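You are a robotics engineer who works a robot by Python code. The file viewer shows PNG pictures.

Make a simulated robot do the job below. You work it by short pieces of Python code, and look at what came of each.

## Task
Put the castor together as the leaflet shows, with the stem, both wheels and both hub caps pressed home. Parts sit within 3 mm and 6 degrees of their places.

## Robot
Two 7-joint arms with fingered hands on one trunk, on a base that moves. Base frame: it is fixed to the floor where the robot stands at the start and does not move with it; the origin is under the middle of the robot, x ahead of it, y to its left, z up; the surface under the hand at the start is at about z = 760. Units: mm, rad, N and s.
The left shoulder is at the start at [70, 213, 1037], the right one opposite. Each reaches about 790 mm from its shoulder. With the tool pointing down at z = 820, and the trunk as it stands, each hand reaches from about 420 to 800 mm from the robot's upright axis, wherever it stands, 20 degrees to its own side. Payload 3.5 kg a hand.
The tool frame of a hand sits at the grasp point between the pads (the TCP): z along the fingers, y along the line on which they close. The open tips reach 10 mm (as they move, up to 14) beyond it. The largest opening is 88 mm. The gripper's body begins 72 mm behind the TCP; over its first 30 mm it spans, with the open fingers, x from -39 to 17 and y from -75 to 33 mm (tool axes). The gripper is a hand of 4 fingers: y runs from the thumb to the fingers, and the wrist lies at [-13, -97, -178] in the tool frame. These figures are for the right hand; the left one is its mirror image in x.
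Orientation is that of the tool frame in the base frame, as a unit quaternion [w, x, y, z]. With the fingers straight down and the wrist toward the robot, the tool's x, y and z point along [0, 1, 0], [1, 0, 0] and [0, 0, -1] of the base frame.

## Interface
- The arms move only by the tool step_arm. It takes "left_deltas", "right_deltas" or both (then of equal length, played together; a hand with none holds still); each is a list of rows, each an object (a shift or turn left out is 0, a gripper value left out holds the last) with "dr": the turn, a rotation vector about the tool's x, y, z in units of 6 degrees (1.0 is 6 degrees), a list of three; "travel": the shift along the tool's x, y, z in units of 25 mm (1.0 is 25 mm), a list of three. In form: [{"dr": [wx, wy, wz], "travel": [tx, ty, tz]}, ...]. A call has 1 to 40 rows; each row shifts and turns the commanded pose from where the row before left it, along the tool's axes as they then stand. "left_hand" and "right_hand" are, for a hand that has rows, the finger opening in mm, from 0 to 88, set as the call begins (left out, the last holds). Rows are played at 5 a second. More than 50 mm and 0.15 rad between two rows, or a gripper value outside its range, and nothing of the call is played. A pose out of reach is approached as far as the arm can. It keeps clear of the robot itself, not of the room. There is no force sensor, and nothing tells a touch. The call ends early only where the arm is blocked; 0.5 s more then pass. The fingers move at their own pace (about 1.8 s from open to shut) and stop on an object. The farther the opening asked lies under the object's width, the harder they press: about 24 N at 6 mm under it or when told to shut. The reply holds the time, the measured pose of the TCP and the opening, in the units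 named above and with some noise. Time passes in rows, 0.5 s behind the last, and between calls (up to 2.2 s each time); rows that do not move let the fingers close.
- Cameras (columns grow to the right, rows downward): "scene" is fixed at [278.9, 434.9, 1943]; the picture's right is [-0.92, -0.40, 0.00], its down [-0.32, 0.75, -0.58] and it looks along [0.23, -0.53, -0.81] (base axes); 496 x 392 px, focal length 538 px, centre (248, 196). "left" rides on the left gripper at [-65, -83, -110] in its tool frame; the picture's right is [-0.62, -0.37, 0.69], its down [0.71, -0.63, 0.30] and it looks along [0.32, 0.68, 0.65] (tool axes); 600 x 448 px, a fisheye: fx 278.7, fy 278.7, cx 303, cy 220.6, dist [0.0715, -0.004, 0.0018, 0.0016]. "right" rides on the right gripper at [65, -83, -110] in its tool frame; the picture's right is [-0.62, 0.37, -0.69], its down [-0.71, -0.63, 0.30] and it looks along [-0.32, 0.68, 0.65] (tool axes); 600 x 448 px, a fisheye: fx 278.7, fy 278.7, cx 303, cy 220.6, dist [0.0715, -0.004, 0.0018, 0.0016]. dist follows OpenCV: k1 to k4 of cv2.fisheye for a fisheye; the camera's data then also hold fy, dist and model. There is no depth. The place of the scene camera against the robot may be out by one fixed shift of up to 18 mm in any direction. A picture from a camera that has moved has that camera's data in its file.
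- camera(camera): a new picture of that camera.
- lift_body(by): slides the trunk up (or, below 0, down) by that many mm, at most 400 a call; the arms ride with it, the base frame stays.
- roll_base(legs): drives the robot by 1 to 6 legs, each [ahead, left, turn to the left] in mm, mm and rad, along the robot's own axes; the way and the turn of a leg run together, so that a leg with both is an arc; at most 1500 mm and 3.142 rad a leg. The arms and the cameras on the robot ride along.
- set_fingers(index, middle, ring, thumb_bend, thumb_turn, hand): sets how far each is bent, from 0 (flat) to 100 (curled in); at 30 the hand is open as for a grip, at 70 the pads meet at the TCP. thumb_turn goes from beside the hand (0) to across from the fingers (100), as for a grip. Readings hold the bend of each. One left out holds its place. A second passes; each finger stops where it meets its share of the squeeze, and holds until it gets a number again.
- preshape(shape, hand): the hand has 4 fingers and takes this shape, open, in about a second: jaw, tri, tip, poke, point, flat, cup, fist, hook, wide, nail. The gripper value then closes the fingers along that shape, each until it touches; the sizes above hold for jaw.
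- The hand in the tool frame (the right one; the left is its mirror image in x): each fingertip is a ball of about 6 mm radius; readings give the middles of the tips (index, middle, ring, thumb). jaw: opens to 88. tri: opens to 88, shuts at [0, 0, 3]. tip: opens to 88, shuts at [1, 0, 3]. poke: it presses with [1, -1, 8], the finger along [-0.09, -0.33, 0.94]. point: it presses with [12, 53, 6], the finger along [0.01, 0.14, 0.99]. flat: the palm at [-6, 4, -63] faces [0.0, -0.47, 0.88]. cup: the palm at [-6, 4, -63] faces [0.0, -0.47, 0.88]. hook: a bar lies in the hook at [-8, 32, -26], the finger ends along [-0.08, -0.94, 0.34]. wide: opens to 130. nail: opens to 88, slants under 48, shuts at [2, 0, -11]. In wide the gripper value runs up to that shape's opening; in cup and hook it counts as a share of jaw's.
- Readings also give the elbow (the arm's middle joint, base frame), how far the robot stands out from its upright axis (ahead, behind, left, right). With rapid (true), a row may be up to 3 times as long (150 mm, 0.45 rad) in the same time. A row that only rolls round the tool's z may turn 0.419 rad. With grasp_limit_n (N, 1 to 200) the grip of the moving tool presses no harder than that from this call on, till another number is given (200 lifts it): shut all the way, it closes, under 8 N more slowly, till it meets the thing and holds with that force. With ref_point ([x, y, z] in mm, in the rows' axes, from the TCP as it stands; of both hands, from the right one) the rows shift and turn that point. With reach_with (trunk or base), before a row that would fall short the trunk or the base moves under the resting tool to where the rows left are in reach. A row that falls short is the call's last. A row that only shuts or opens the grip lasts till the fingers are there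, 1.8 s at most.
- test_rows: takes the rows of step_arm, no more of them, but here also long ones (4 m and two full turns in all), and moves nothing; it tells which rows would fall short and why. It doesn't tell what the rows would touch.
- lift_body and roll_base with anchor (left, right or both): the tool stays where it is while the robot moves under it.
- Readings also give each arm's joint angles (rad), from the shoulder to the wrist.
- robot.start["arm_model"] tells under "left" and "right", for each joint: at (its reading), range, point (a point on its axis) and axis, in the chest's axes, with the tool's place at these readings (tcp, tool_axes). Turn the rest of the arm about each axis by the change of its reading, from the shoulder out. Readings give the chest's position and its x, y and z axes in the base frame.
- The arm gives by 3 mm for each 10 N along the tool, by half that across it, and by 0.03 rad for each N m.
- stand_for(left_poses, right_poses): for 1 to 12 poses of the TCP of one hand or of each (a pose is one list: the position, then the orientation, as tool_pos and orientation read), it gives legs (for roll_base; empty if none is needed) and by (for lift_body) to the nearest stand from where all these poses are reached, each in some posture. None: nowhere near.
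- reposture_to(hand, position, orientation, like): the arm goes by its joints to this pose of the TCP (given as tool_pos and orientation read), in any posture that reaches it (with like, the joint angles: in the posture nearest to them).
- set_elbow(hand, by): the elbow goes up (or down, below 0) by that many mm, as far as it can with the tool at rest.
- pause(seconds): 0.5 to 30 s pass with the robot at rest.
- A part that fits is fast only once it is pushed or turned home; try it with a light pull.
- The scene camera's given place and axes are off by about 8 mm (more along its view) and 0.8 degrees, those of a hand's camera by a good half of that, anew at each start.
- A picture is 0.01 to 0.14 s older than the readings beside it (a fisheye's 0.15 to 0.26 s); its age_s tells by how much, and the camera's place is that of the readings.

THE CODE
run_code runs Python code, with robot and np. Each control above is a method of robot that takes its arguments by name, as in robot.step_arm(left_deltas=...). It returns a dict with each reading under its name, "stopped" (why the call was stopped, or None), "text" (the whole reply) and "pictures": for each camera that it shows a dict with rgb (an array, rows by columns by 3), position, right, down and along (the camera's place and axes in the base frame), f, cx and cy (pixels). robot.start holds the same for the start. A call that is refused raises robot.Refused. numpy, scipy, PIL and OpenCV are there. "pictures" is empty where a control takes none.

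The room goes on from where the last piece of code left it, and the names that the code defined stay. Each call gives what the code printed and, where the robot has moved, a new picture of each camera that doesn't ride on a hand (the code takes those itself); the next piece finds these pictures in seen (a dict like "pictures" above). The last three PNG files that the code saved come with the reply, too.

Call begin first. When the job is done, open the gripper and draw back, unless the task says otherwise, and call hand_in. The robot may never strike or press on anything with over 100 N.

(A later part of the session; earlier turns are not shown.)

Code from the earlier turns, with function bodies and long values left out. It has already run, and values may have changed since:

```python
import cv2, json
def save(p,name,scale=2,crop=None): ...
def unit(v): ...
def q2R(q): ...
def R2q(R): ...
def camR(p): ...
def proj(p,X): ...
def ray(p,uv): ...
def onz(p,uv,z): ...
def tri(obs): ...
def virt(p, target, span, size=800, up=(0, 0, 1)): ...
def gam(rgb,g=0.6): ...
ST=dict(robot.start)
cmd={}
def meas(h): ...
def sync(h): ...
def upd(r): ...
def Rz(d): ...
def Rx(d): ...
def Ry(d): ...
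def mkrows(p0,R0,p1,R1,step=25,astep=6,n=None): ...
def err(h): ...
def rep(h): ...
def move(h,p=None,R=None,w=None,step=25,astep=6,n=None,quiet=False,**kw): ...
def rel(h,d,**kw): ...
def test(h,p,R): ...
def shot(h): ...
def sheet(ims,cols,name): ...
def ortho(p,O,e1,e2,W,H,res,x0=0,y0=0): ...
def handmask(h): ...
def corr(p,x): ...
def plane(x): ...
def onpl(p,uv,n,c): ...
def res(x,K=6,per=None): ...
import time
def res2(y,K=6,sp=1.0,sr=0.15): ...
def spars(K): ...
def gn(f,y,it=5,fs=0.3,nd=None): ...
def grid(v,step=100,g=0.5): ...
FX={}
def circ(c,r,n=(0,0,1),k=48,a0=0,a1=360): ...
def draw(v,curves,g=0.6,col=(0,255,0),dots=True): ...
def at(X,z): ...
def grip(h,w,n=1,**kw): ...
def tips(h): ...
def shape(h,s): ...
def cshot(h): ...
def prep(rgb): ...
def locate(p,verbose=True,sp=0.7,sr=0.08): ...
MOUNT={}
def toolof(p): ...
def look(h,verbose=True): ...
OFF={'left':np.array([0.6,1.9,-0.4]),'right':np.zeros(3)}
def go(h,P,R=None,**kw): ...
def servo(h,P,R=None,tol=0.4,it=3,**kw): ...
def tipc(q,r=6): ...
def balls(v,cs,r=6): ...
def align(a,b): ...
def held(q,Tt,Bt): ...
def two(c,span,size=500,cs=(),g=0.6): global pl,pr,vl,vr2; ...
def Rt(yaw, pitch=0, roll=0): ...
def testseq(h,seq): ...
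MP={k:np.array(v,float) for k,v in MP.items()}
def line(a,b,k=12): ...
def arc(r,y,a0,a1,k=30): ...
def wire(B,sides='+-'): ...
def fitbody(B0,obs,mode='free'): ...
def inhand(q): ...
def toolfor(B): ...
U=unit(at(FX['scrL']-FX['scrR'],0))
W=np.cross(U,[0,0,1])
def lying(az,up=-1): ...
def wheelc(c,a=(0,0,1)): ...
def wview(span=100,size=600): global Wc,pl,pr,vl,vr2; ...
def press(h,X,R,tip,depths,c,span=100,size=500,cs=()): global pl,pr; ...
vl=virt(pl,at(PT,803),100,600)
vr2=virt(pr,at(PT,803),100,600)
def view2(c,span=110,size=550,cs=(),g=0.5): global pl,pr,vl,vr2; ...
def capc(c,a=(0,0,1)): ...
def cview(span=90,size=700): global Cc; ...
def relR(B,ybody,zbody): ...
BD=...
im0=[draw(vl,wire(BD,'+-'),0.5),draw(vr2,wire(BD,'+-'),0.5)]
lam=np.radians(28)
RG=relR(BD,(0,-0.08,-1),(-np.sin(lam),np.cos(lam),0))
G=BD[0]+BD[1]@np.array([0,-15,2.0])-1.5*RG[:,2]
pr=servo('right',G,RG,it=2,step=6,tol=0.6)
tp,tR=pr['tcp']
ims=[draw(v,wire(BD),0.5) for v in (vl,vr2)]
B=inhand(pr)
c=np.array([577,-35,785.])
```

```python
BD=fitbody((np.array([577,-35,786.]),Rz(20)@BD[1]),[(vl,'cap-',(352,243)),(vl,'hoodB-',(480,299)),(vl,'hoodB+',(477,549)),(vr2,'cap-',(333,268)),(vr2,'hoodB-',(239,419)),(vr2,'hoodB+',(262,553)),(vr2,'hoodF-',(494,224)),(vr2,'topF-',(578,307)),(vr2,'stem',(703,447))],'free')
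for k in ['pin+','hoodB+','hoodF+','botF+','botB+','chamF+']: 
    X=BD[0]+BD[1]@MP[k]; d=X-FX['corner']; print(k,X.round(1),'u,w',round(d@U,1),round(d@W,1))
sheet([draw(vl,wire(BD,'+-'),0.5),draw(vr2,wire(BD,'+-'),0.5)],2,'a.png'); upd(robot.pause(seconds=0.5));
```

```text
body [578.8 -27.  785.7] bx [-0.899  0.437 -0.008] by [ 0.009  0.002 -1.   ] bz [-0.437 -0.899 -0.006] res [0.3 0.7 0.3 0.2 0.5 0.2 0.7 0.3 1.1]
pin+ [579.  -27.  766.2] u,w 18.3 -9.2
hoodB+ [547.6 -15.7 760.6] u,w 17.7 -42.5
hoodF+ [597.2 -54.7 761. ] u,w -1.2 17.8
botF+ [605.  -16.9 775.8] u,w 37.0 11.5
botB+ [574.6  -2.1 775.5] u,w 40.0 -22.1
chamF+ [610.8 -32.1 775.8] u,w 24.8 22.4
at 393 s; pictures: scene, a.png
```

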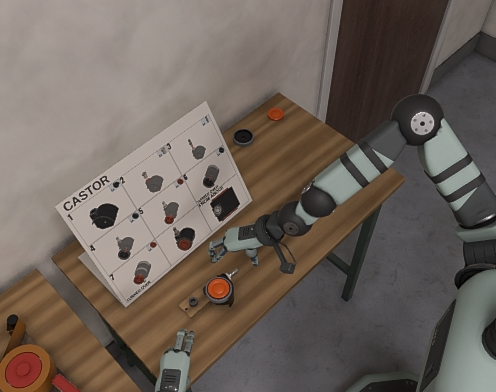

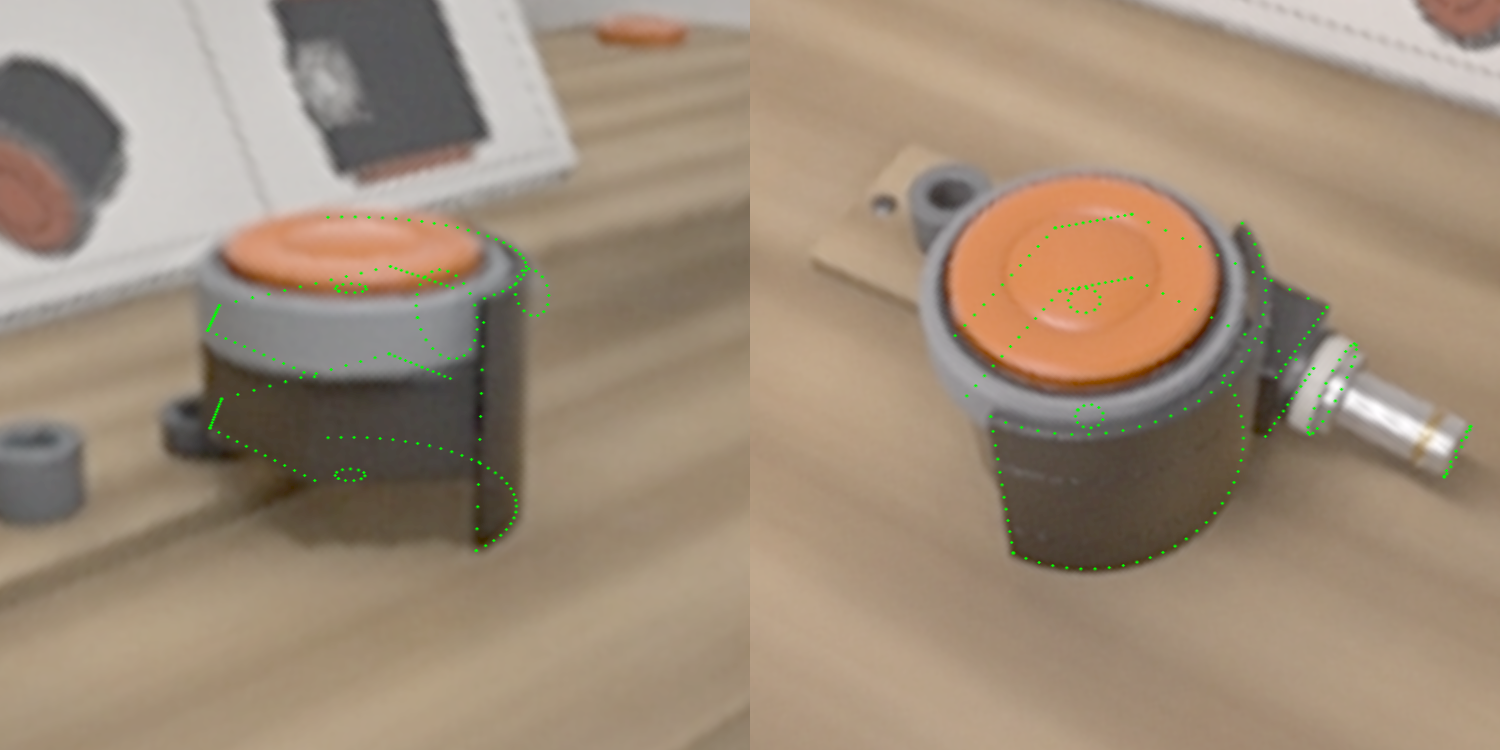

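```python
AM=robot.start['arm_model']; CH=np.array(ST['chest position']); print(CH,ST['trunk travel left (down, up)'])
def fk(h,q):
    m=AM[h]; R=np.eye(3); t=np.zeros(3); axs=[];pts=[]
    for i in range(7):
        a=R@np.array(m['axis'][i]); p=R@np.array(m['point'][i])+t; axs.append(a);pts.append(p)
        Ri=cv2.Rodrigues(unit(a)*(q[i]-m['at'][i]))[0]; R=Ri@R; t=Ri@(t-p)+p
    return R@np.array(m['tcp'])+t+CH, R@np.array(m['tool_axes']).T, np.array(axs), np.array(pts)+CH
for h in AM: print(fk(h,ST[h+'_joint angles'])[0],meas(h)[0],ST[h+'_joint angles'])
def ik(h,P,R,q0,it=60):
    rg=np.array(AM[h]['range']); q=np.array(q0,float); mid=rg.mean(1); half=(rg[:,1]-rg[:,0])/2
    for k in range(it):
        p,Rr,a,pt=fk(h,q); e=np.concatenate([(P-p)/200,cv2.Rodrigues(R@Rr.T)[0].ravel()])
        J=np.vstack([np.cross(a,p-pt).T/200,a.T]); Jp=J.T@np.linalg.inv(J@J.T+1e-3*np.eye(6))
        g=-((q-mid)/half)**7*0.3
        dq=Jp@e+(np.eye(7)-Jp@J)@g*(k<it-6); dq*=min(1,0.4/np.abs(dq).max()); q=np.clip(q+dq,rg[:,0],rg[:,1])
    return q,np.linalg.norm(e),np.minimum(q-rg[:,0],rg[:,1]-q).min(),pt[3]
RU=Rz(180)   # upright, front ahead, wheel 1 on the left
def RA_of(Rc,lam): l=np.radians(lam); return relR((0,Rc),(-1,0,-0.1),(0,np.cos(l),-np.sin(l)))
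def RB_of(Rc,s): return relR((0,Rc),(0,0,s),(0,-1,0))
qL=[2.3,-0.1,0.66,1.13,0.39,-0.5,-0.4]; qR=[2.3,-0.1,-0.66,1.13,-0.39,-0.5,0.4]
out=[]; Pc=np.array([540,-60,930.])
t0=time.time()
for th in [-60,-40,-20,20,40,60]:
  for gam_ in [0,-25]:
    for yaw in [-20,10]:
        Rc=Rz(yaw)@Rx(gam_)@Ry(-th)@RU; s=-1 if th>0 else 1
        b=ik('right',Pc,RB_of(Rc,s),qR,30)
        a=[ik('left',Pc,RA_of(Rc,l),qL,30) for l in (10,35)]
        print(th,gam_,yaw,'B e%.2f m%.2f'%(b[1],b[2]),b[0].round(1),'| A',['e%.2f m%.2f'%(x[1],x[2]) for x in a])
print(time.time()-t0)
```

```text
[   3.6    1.4 1038.1] [-600.0, 240.0]
[555.43  156.407 865.401] [557.3 156.  861.6] [1.52, 1.031, 1.426, 1.571, 0.223, -0.632, -1.847]
[557.782 -73.19  884.518] [558.7 -73.7 880.4] [2.358, 0.339, 0.668, 1.927, 0.445, 0.243, -0.424]
-60 0 -20 B e0.00 m0.38 [ 1.4  0.8  1.   1.9 -1.1  0.2 -0.9] | A ['e0.00 m0.70', 'e0.00 m0.32']
-60 0 10 B e0.00 m0.42 [ 1.4  0.7  0.9  1.5 -1.  -0.4 -0.3] | A ['e0.00 m0.82', 'e0.00 m0.69']
-60 -25 -20 B e0.00 m0.46 [ 2.1  0.5  0.2  2.1 -1.   0.5 -0.6] | A ['e0.00 m0.75', 'e0.00 m0.36']
-60 -25 10 B e0.00 m0.48 [ 2.   0.6  0.4  1.6 -1.  -0.3 -0.3] | A ['e0.00 m0.80', 'e0.00 m0.91']
-40 0 -20 B e0.00 m0.36 [ 1.2  0.8  1.2  1.7 -1.1 -0.1 -1.1] | A ['e0.00 m0.86', 'e0.00 m0.54']
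-40 0 10 B e0.00 m0.40 [ 1.2  0.7  1.3  1.2 -1.1 -0.7 -0.5] | A ['e0.00 m0.67', 'e0.00 m0.79']
-40 -25 -20 B e0.00 m0.45 [ 2.   0.7  0.4  1.9 -1.   0.2 -1. ] | A ['e0.00 m0.91', 'e0.00 m0.68']
-40 -25 10 B e0.00 m0.45 [ 1.7  0.7  0.7  1.4 -1.  -0.5 -0.6] | A ['e0.00 m0.69', 'e0.00 m0.88']
-20 0 -20 B e0.00 m0.35 [ 1.1  0.7  1.3  1.5 -1.1 -0.4 -1.3] | A ['e0.00 m0.95', 'e0.00 m0.74']
-20 0 10 B e0.00 m0.43 [ 1.   0.5  1.8  1.  -1.  -1.1 -0.7] | A ['e0.00 m0.58', 'e0.00 m0.76']
-20 -25 -20 B e0.00 m0.43 [ 1.8  0.7  0.6  1.8 -1.  -0.1 -1.2] | A ['e0.00 m0.96', 'e0.00 m0.87']
-20 -25 10 B e0.00 m0.45 [ 1.5  0.6  1.1  1.2 -1.  -0.9 -0.8] | A ['e0.00 m0.66', 'e0.00 m0.68']
20 0 -20 B e0.00 m0.52 [ 2.4  0.5  0.3  2.  -0.4 -0.   1.6] | A ['e0.00 m0.95', 'e0.00 m0.78']
20 0 10 B e0.00 m0.79 [ 2.2  0.5  0.4  1.5 -0.5 -0.7  1.4] | A ['e0.00 m0.59', 'e0.00 m0.49']
20 -25 -20 B e0.00 m0.40 [ 2.6  0.2  0.3  1.9  0.  -0.3  1.8] | A ['e0.00 m0.65', 'e0.00 m0.87']
20 -25 10 B e0.00 m0.54 [ 2.4  0.2  0.2  1.6 -0.3 -0.7  1.4] | A ['e0.00 m0.43', 'e0.00 m0.56']
40 0 -20 B e0.00 m0.43 [ 2.4  0.4  0.1  2.1 -0.5  0.3  1.3] | A ['e0.00 m0.67', 'e0.00 m0.76']
40 0 10 B e0.00 m0.76 [ 2.2  0.5  0.2  1.7 -0.7 -0.4  1.1] | A ['e0.00 m0.48', 'e0.00 m0.50']
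40 -25 -20 B e0.00 m0.36 [ 2.6  0.2  0.3  2.  -0.1  0.   1.5] | A ['e0.00 m0.48', 'e0.00 m0.60']
40 -25 10 B e0.00 m0.51 [ 2.5  0.2  0.1  1.7 -0.5 -0.4  1.1] | A ['e0.00 m0.38', 'e0.00 m0.34']
60 0 -20 B e0.00 m0.39 [ 2.3  0.4  0.1  2.1 -0.8  0.6  0.8] | A ['e0.00 m0.51', 'e0.00 m0.56']
60 0 10 B e0.00 m0.62 [ 2.1  0.5  0.2  1.7 -0.8 -0.2  0.8] | A ['e0.00 m0.41', 'e0.00 m0.33']
60 -25 -20 B e0.00 m0.38 [ 2.6  0.2  0.2  2.1 -0.2  0.3  1.2] | A ['e0.00 m0.41', 'e0.00 m0.42']
60 -25 10 B e0.00 m0.54 [ 2.4  0.2  0.   1.8 -0.7 -0.2  0.8] | A ['e0.00 m0.35', 'e0.00 m0.32']
2.2497870922088623
at 393 s; pictures: none, as the robot has not moved
```

```python
move('right',(540,-200,900),Rt(35,20)); move('right',(520,-290,850),Rt(50,38))
RG=RA_of(BD[1],40); G=BD[0]+BD[1]@np.array([0.4,-1,7.3])-1.5*RG[:,2]
pre=G-35*RG[:,2]+[0,0,25]
testseq('left',[((560,80,890),Rt(-45,15)),(pre+[0,0,30],RG),(pre,RG),(G,RG)])
move('left',(560,80,890),Rt(-45,15),w=86); move('left',pre+[0,0,30],RG)
pl=servo('left',pre,RG,it=2,step=10,tol=0.8); tips('left')
view2(BD[0]+[0,0,20],150,650)
sheet([draw(v,balls(v,tipc(pl))+wire(BD),0.5) for v in (vl,vr2)],2,'a.png')
```

```text
right t 394.8 pos [ 537.6 -200.2  903.2] err [-2.4 -0.2  3.2] [-0.1 -0.  -0.1] w 81.6 stop None
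right t 396.2 pos [ 519.  -291.   850.7] err [-1.  -1.   0.7] [-0.1 -0.2  0.2] w 81.5 stop None
[4, 11, 12, 14] left hand would fall short: row 11 (row 11: the arm would meet the robot's body; short by 7.0 mm and 0.052 rad; another posture of the arm reaches the last pose; with reach_with the robot looks for a place from which the rows are in reach)
left t 398.4 pos [557.1  82.5 890.3] err [-2.9  2.5  0.3] [-0.3 -0.3  0.1] w 81.9 stop None
left t 400.7 pos [562.7 -44.5 870.2] err [-4.2 10.9  0.6] [-2.3  0.3 -1.3] w 81.9 stop None
 servo left n 85 e [-1.8  7.1  1.3] rot [-2.4  0.5 -1.2]
 servo left n 86 e [-1.3 -0.3 -0.1] rot [-2.4  0.5 -1.2]
left tri w 81.9 bend [33.0, 31.0, 95.0, 34.0, 98.0] tips [[-7.0, 45.9, 4.2], [7.5, 48.8, 4.3], [21.2, -5.9, -47.1], [0.4, -49.9, 1.2]]
at 404 s; pictures: scene, a.png
```

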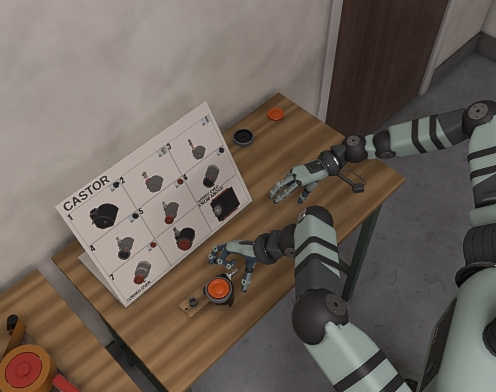

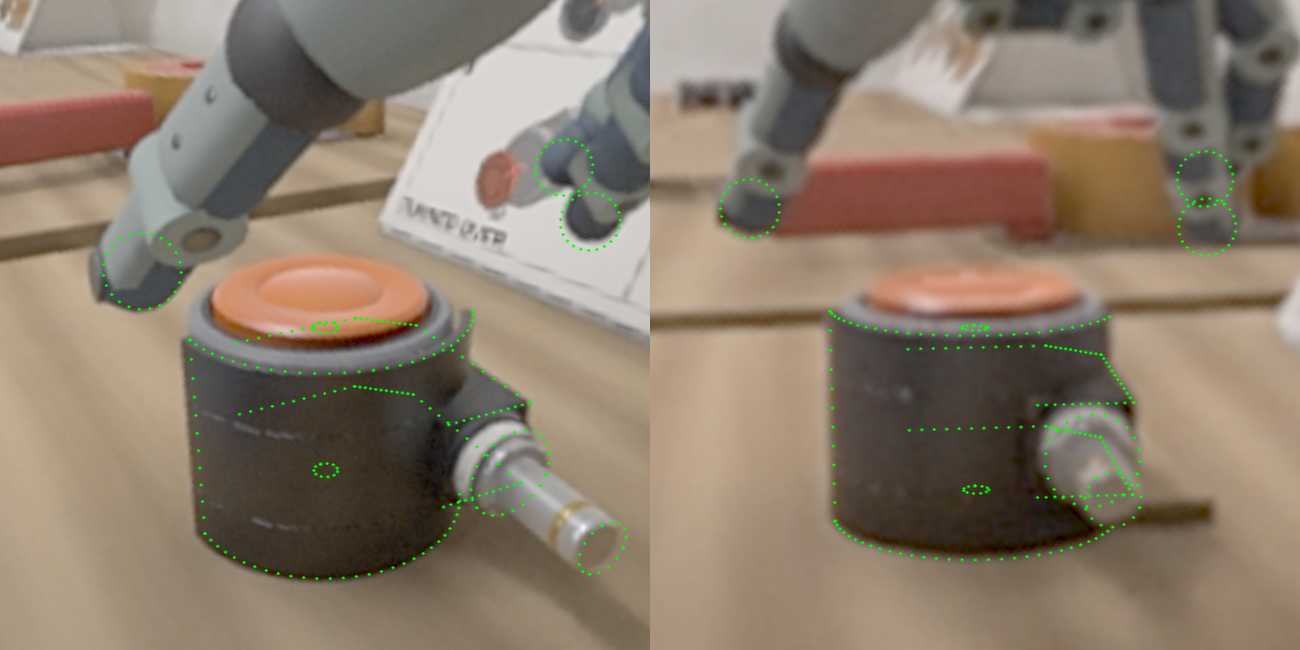

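```python
def resync(h):
    q=look(h,False); cmd[h]=(q['tcp'][0].copy(),q['tcp'][1].copy()); OFF[h]=np.zeros(3); return q
resync('left'); print(ST['left_joint angles'],ST['left_elbow'])
for lam in [40,35,30]:
    RG=RA_of(BD[1],lam); G=BD[0]+BD[1]@np.array([0.4,-1,7.3])-1.5*RG[:,2]
    print(lam); testseq('left',[(G-25*RG[:,2]+[0,0,10],RG),(G,RG),(G+[0,0,30],RG)])
```

```text
[1.866, -0.387, 1.155, 1.079, 1.41, 0.4, -0.682] [326.3, 75.9, 1102.6]
40
[1, 2, 3] every row is in reach
35
[1, 2, 3] every row is in reach
30
[1, 2, 3] every row is in reach
at 404 s; pictures: scene
```

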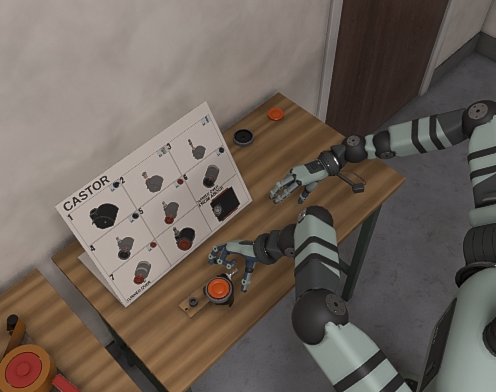

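```python
_step=robot.step_arm
def move(h,p=None,R=None,w=None,step=25,astep=6,n=None,quiet=False,**kw):
    p0,R0=cmd[h]; p=p0 if p is None else np.array(p,float); R=R0 if R is None else R
    rows=mkrows(p0,R0,p,R,step,astep,n)
    for i in range(0,len(rows),40):
        a={h+'_deltas':rows[i:i+40]}; a.update(kw)
        if w is not None: a[h+'_hand']=float(w)
        r=upd(robot.step_arm(**a))
        first=r['text'].split('\n')[0]
        if r['stopped'] or not first.startswith('clock') or 'short' in r['text']:
            sync(h); OFF[h]=np.zeros(3); raise RuntimeError('move ended early: %s | %s'%(r['stopped'],[l for l in r['text'].split('\n') if 'short' in l or l==first]))
    cmd[h]=(p,R)
    if not quiet: rep(h)
    return r
LAM=32
RG=RA_of(BD[1],LAM); G=BD[0]+BD[1]@np.array([0.4,-1,7.3])-1.5*RG[:,2]
pl=servo('left',G-25*RG[:,2]+[0,0,8],RG,it=2,step=8,astep=3,tol=0.8)
pl=servo('left',G,RG,it=2,step=6,tol=0.6)
grip('left',70,4); tips('left')
view2(BD[0]+[0,0,5],130,600); ims=[draw(v,balls(v,tipc(pl)),0.5) for v in (vl,vr2)]
grip('left',56,5,grasp_limit_n=16); upd(robot.pause(seconds=1)); tips('left')
view2(BD[0]+[0,0,5],130,600); ims+=[draw(v,wire(BD),0.5) for v in (vl,vr2)]
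sheet(ims,2,'a.png')
```

```text
servo left n 79 e [ 0.8 -0.7 -0.3] rot [ 0.3  0.  -0.2]
 servo left n 76 e [ 1.3 -0.3 -0.3] rot [ 0.3 -0.  -0.2]
 servo left n 76 e [-0.2 -0.3 -0.2] rot [ 0.3 -0.  -0.2]
left tri w 70.6 bend [35.0, 37.0, 98.0, 41.0, 99.0] tips [[-6.6, 41.5, 5.3], [6.8, 42.0, 4.0], [20.8, -5.0, -50.6], [0.0, -38.1, 3.2]]
left tri w 60.0 bend [40.0, 40.0, 100.0, 47.0, 99.0] tips [[-7.5, 38.1, 4.3], [8.0, 39.9, 3.1], [21.2, -4.3, -54.8], [-0.2, -32.9, 3.2]]
at 414 s; pictures: scene, a.png
```

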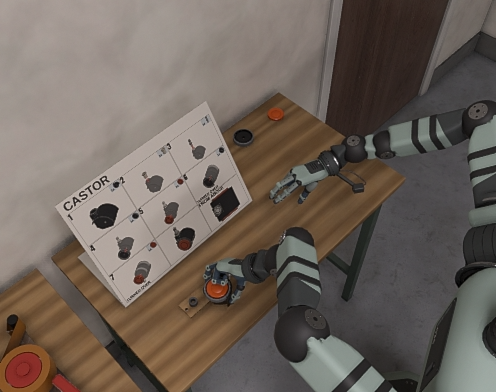

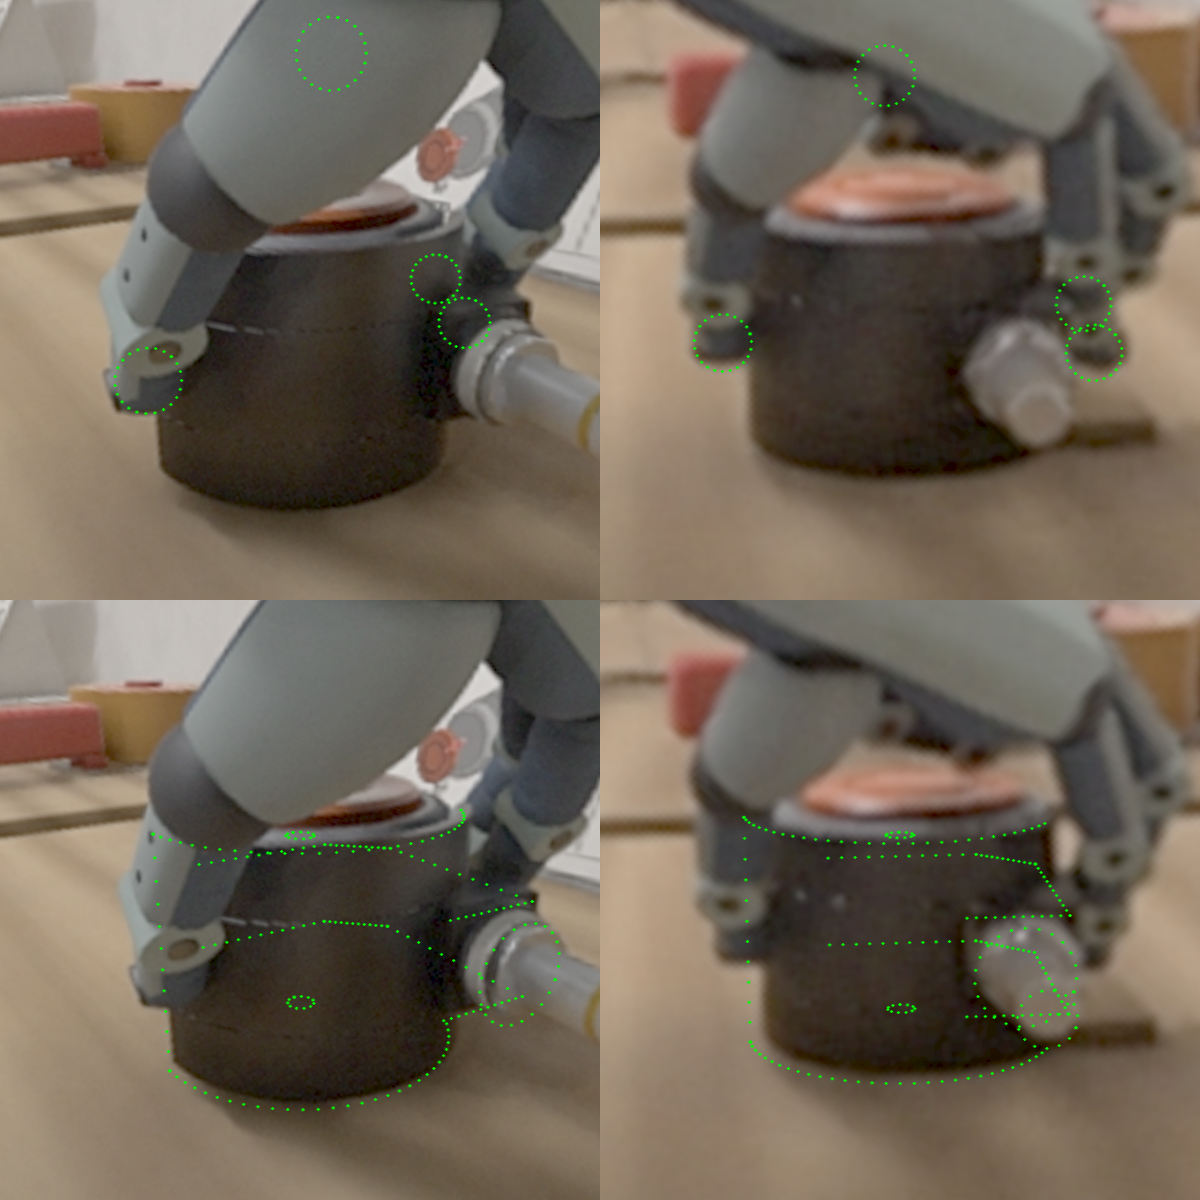

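```python
BD=(BD[0]-2.3*BD[1][:,0]+[0,0,0.7],BD[1]); tp,tR=pl['tcp']; BH=(tR.T@(BD[0]-tp),tR.T@BD[1])
rel('left',(0,0,15),step=3); upd(robot.pause(seconds=1)); tips('left')
view2(BD[0]+[0,0,15],130,600); B=inhand(pl)
sheet([draw(v,wire(B),0.5) for v in (vl,vr2)],2,'a.png')
Pc=np.array([545,-90,890.]); Rc=Rz(0)@Ry(-35)@RU
Ph,Rh=toolfor((Pc,Rc)); RBt=RB_of(Rc,-1)
for h,R_,q0 in (('left',Rh,qL),('right',RBt,qR)):
    q,e,m,el=ik(h,Pc,R_,q0); print(h,q.round(2),e,m,'elbow',el,'wrist',fk(h,q)[3][5],'cam',Pc+R_@MOUNT[h][0])
testseq('left',[((560,-40,860),Rt(-35,0,10)),(Ph,Rh)])
testseq('right',[((530,-250,900),Rt(20,10,30)),(Pc-90*RBt[:,2],RBt)])
```

```text
left t 415.2 pos [576.  -33.8 804.5] err [2.3 0.1 1.2] [ 0.3 -0.1 -0.2] w 60.6 stop None
left tri w 60.1 bend [41.0, 40.0, 100.0, 46.0, 100.0] tips [[-6.5, 36.6, 3.5], [7.3, 38.5, 2.5], [21.2, -4.3, -54.8], [0.0, -34.1, 2.7]]
left [ 1.76  0.34  0.79  1.83 -0.64  0.67 -0.68] 8.526512829121202e-16 0.6791695021210373 elbow [ 354.474  296.236 1071.512] wrist [419.536  67.398 915.681] cam [411.476 -33.606 947.286]
right [ 2.18  0.53  0.18  1.73 -0.64 -0.29  1.13] 1.3406493525361333e-15 0.7829452840699891 elbow [ 297.69  -355.586 1162.923] wrist [ 479.25  -267.863  962.136] cam [ 545.169 -201.029  997.182]
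[4, 13] every row is in reach
[5, 16] every row is in reach
at 416 s; pictures: scene, a.png
```

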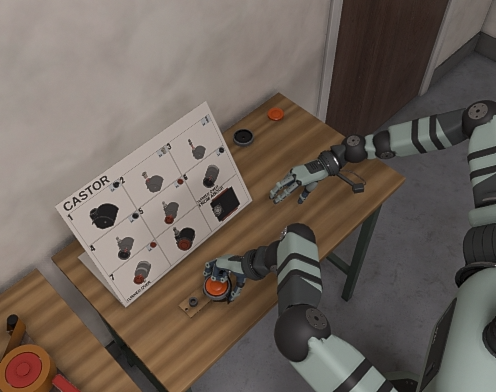

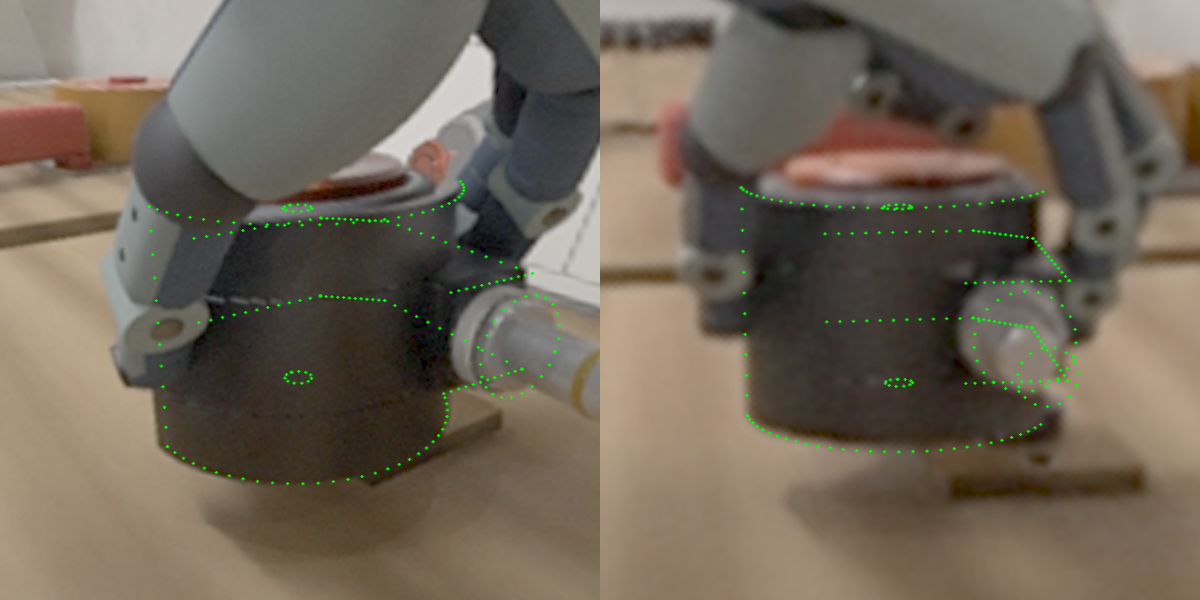

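```python
Pc=np.array([545,-100,865.]); Ph,Rh=toolfor((Pc,Rc))
a=testseq('left',[((560,-50,840),cmd['left'][1]),(Ph,Rh)]); b_=testseq('right',[((530,-270,890),Rt(20,10,30)),(Pc-90*RBt[:,2],RBt)])
if a and b_:
    move('left',(560,-50,840),step=8); move('left',Ph,Rh,step=8,astep=3.5); tips('left')
    move('right',(530,-270,890),Rt(20,10,30)); move('right',Pc-90*RBt[:,2],RBt,w=76); upd(robot.pause(seconds=0.5))
    pl=look('left'); pr=look('right'); B=inhand(pl)
    vl=virt(pl,B[0]+[0,0,10],150,700); vr2=virt(pr,B[0]+[0,0,10],150,700)
    sheet([draw(vl,wire(B),0.5),draw(vr2,wire(B,'+'),0.5),grid(vl),grid(vr2)],2,'a.png')
```

```text
[1, 12] every row is in reach
[5, 16] every row is in reach
left t 417.7 pos [561.1 -52.9 840. ] err [ 1.1 -2.9  0. ] [ 0.3 -0.1 -0.2] w 60.1 stop None
left t 423.4 pos [539.7 -99.9 868.8] err [ 1.5 -1.  -1.5] [ 0.2 -0.1 -0.1] w 60.2 stop None
left tri w 60.2 bend [41.0, 40.0, 100.0, 46.0, 99.0] tips [[-6.5, 36.6, 3.5], [7.3, 38.5, 2.5], [21.2, -4.3, -54.8], [0.0, -34.1, 2.7]]
right t 425.6 pos [ 528.  -270.7  892.7] err [-2.  -0.7  2.7] [ 0.   0.2 -0.1] w 81.5 stop None
right t 430.1 pos [ 542.8 -189.6  865.6] err [-2.2  0.4  0.6] [ 0.  -0.2 -0.2] w 77.3 stop None
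locate left n 71 d [ 0.6 -0.4  1.7] r [-0.05 -0.11  0.02] med 0.03
   tcp [ 538.6 -100.5  870.6] vs cmd [ 0.3 -1.6  0.3] [ 0.35 -0.2  -0.14]
locate right n 86 d [0.7 1.  1.3] r [-0.01  0.06  0.04] med 0.05
   tcp [ 543.2 -188.1  867.1] vs cmd [-1.8  1.9  2.1] [-0.   -0.09  0.04]
at 431 s; pictures: scene, a.png
```

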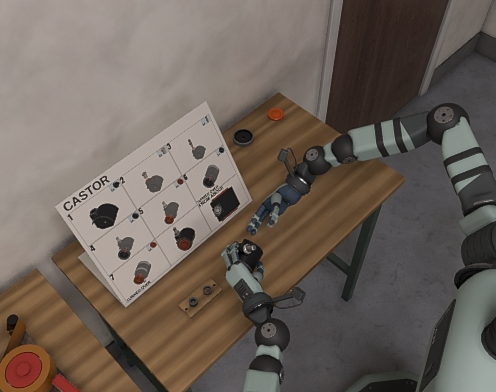

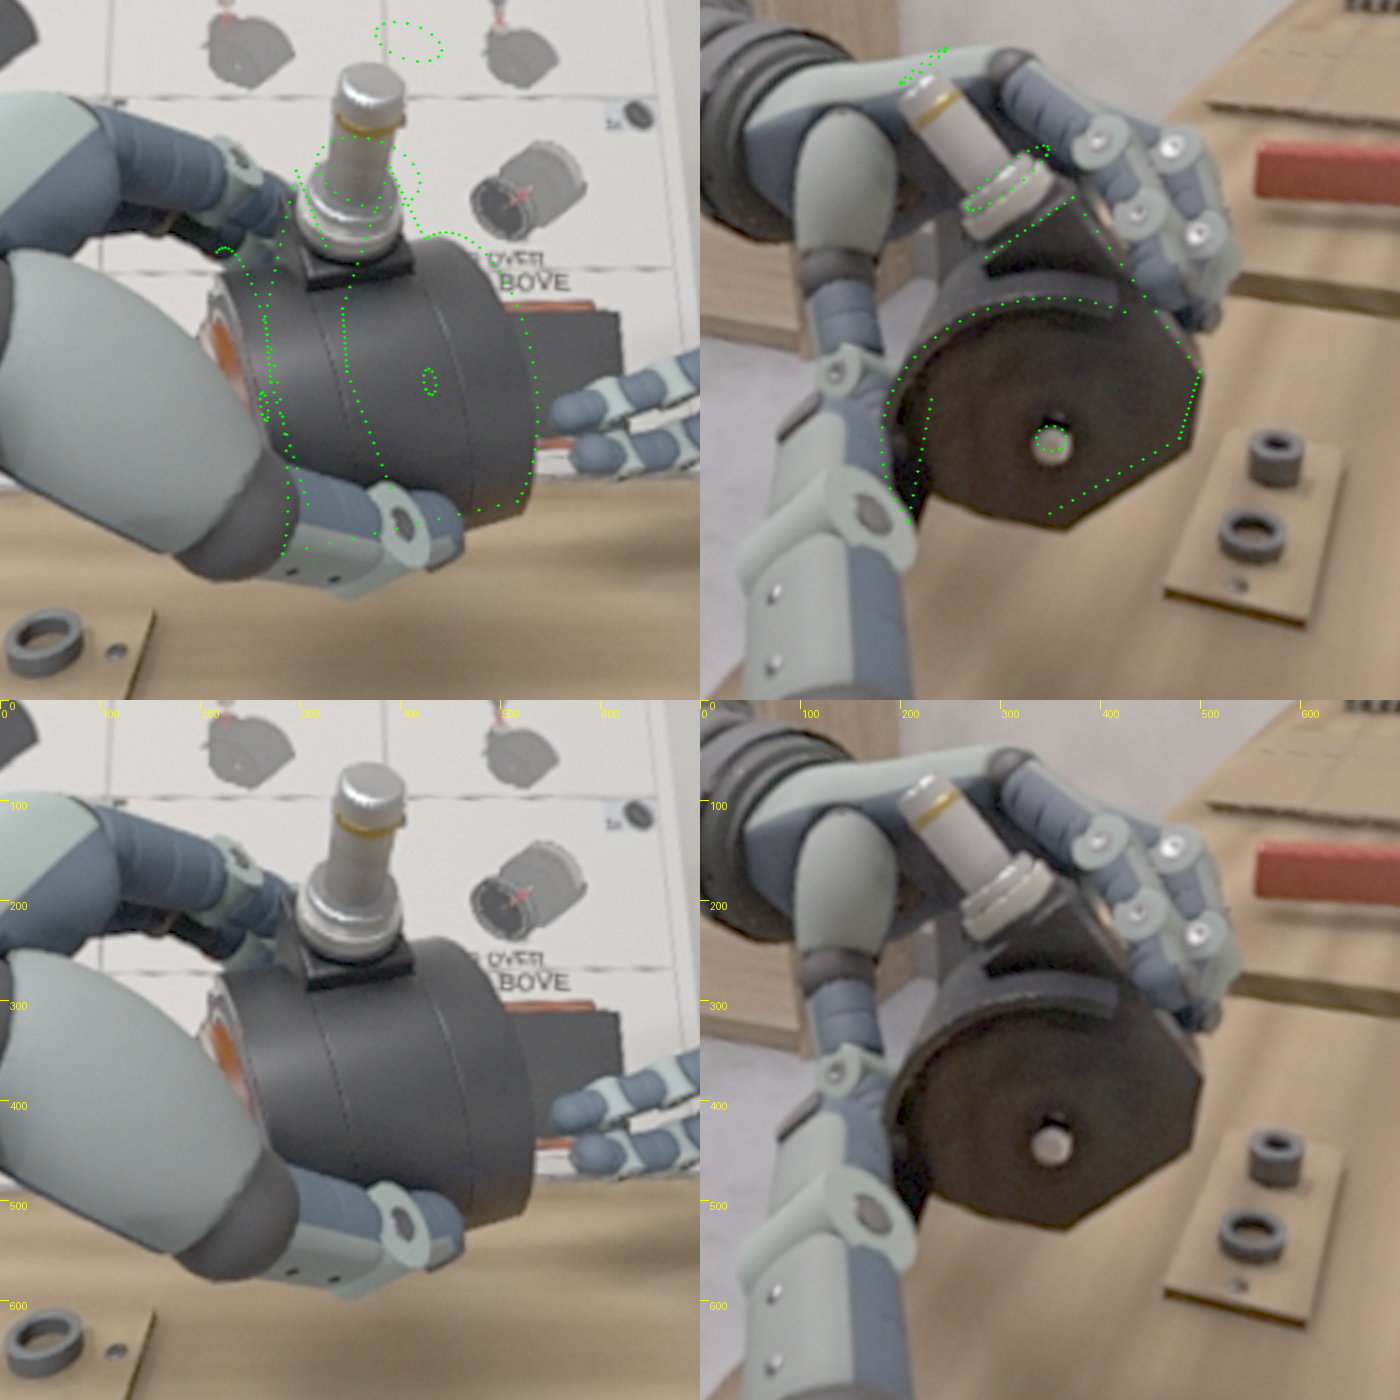

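```python
BD=fitbody(B,[(vl,'stem',(370,83)),(vl,'topB-',(307,287)),(vl,'topB+',(413,272)),(vl,'hoodB+',(526,514)),(vr2,'pin+',(352,447)),(vr2,'botB+',(362,532)),(vr2,'botF+',(489,450)),(vr2,'chamF+',(503,376)),(vr2,'hoodF+',(417,316)),(vr2,'topB+',(286,265)),(vr2,'topF+',(374,198)),(vr2,'stem',(217,88))],'free')
ims=[draw(vl,wire(BD),0.5),draw(vr2,wire(BD,'+'),0.5)]
RBt=RB_of(BD[1],-1); GB=BD[0]+BD[1]@np.array([1,2,6.45])-1.5*RBt[:,2]
OFF['right']=pr['tcp'][0]-cmd['right'][0]
if testseq('right',[(GB-45*RBt[:,2],RBt),(GB,RBt)]):
    grip('right',74,2)
    pr=servo('right',GB-40*RBt[:,2],RBt,it=2,step=10,tol=0.7)
    pr=servo('right',GB-18*RBt[:,2],RBt,it=1,step=6,tol=0.7); tips('right')
    view2(BD[0]+[0,0,10],150,700)
    ims+=[draw(v,balls(v,tipc(pr))+wire(BD,'+'),0.5) for v in (vl,vr2)]
sheet(ims,2,'a.png')
```

```text
body [ 546.9 -102.6  861. ] bx [-0.783 -0.036 -0.621] by [-0.039 -0.993  0.107] bz [-0.62   0.108  0.777] res [0.3 1.1 2.2 2.  0.7 0.6 0.5 0.6 0.7 1.  2.5 0.3]
[1, 2] every row is in reach
 servo right n 67 e [ 1.2 -0.3  0.8] rot [-0.3  0.2 -0.1]
 servo right n 65 e [-0.1  0.9 -0.6] rot [-0.3  0.2 -0. ]
 servo right n 55 e [0.6 0.1 0.2] rot [-0.3  0.2 -0. ]
right tri w 73.3 bend [37.0, 36.0, 95.0, 37.0, 98.0] tips [[6.9, 43.3, 2.8], [-6.6, 42.6, 3.6], [-21.9, -4.6, -46.0], [-0.4, -43.4, 1.9]]
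at 436 s; pictures: scene, a.png
```

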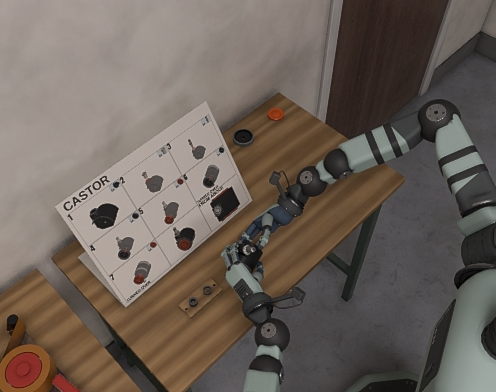

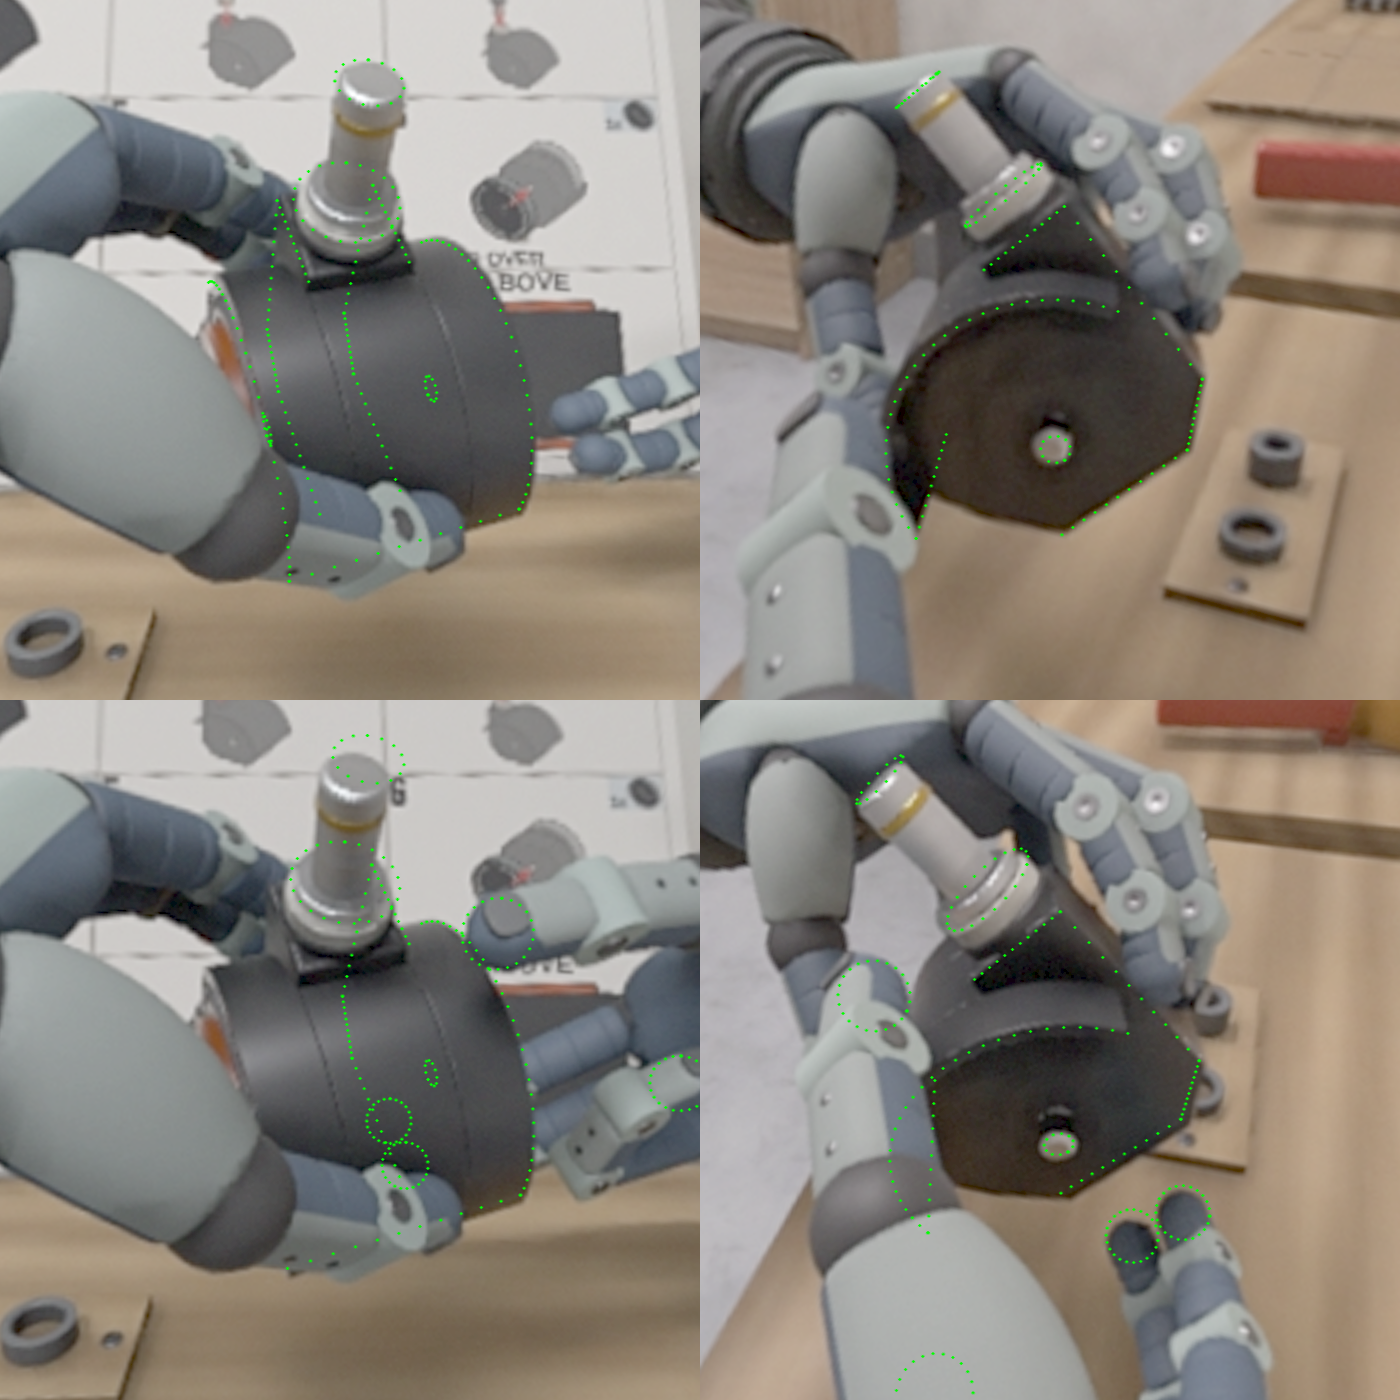

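```python
go('right',GB,RBt,step=6,w=66)
grip('right',58,2); grip('right',47,4,grasp_limit_n=20); tips('right'); tips('left')
view2(BD[0]+[0,0,10],150,700)
sheet([draw(v,balls(v,tipc(pr))+wire(BD,'+'),0.5) for v in (vl,vr2)],2,'a.png')
```

```text
right t 437.6 pos [ 542.5 -107.8  865.2] err [-0.1 -0.1  1.8] [-0.3  0.2 -0.3] w 64.1 stop None
right tri w 51.0 bend [45.0, 45.0, 100.0, 48.0, 100.0] tips [[7.2, 32.8, 2.3], [-6.7, 34.2, 3.0], [-21.5, -5.6, -53.9], [-1.0, -30.3, 2.7]]
left tri w 59.6 bend [41.0, 41.0, 100.0, 46.0, 99.0] tips [[-6.7, 37.4, 3.6], [6.8, 37.9, 2.8], [21.4, -3.7, -55.4], [-0.7, -32.7, 3.1]]
at 440 s; pictures: scene, a.png
```

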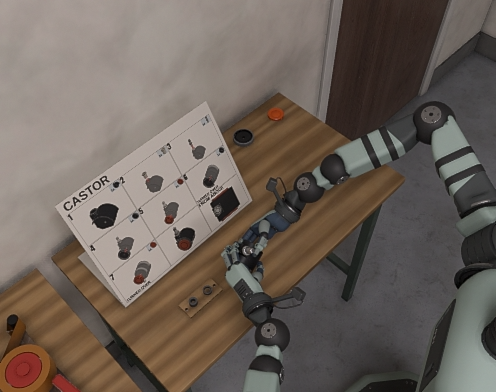

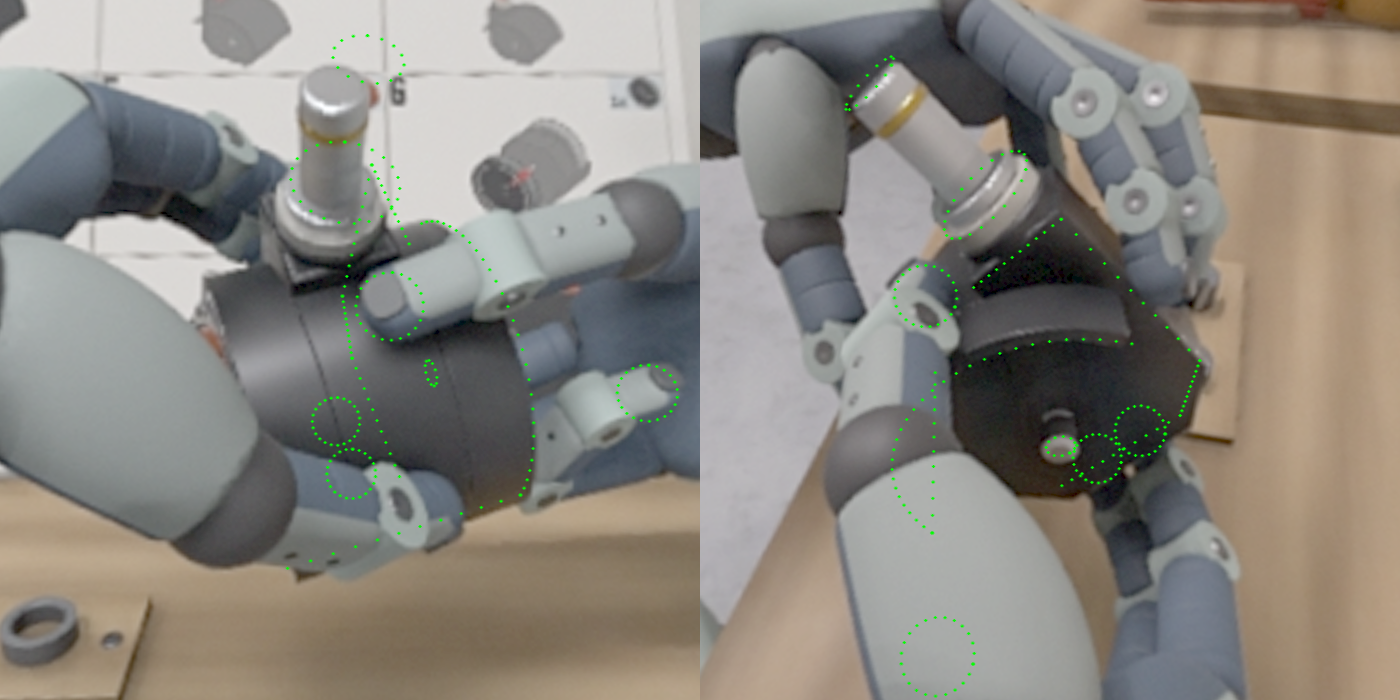

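```python
grip('left',82,3); tips('right')
rel('left',-60*cmd['left'][1][:,2],step=12); tips('right')
view2(BD[0]+[0,0,10],150,700)
sheet([draw(v,wire(BD,'+'),0.5) for v in (vl,vr2)]+[grid(vl),grid(vr2)],2,'a.png')
```

```text
right tri w 49.8 bend [45.0, 45.0, 100.0, 49.0, 100.0] tips [[7.2, 32.8, 2.3], [-7.9, 33.0, 2.7], [-21.5, -4.1, -55.0], [-1.0, -30.3, 2.7]]
left t 443.8 pos [522.7 -48.2 896.1] err [ 0.1 -0.1 -2.1] [ 0.3 -0.1 -0. ] w 79.5 stop None
right tri w 50.3 bend [45.0, 45.0, 100.0, 50.0, 100.0] tips [[7.2, 32.8, 2.3], [-6.3, 33.2, 3.0], [-21.5, -4.1, -55.0], [-0.1, -31.3, 1.9]]
at 444 s; pictures: scene, a.png
```

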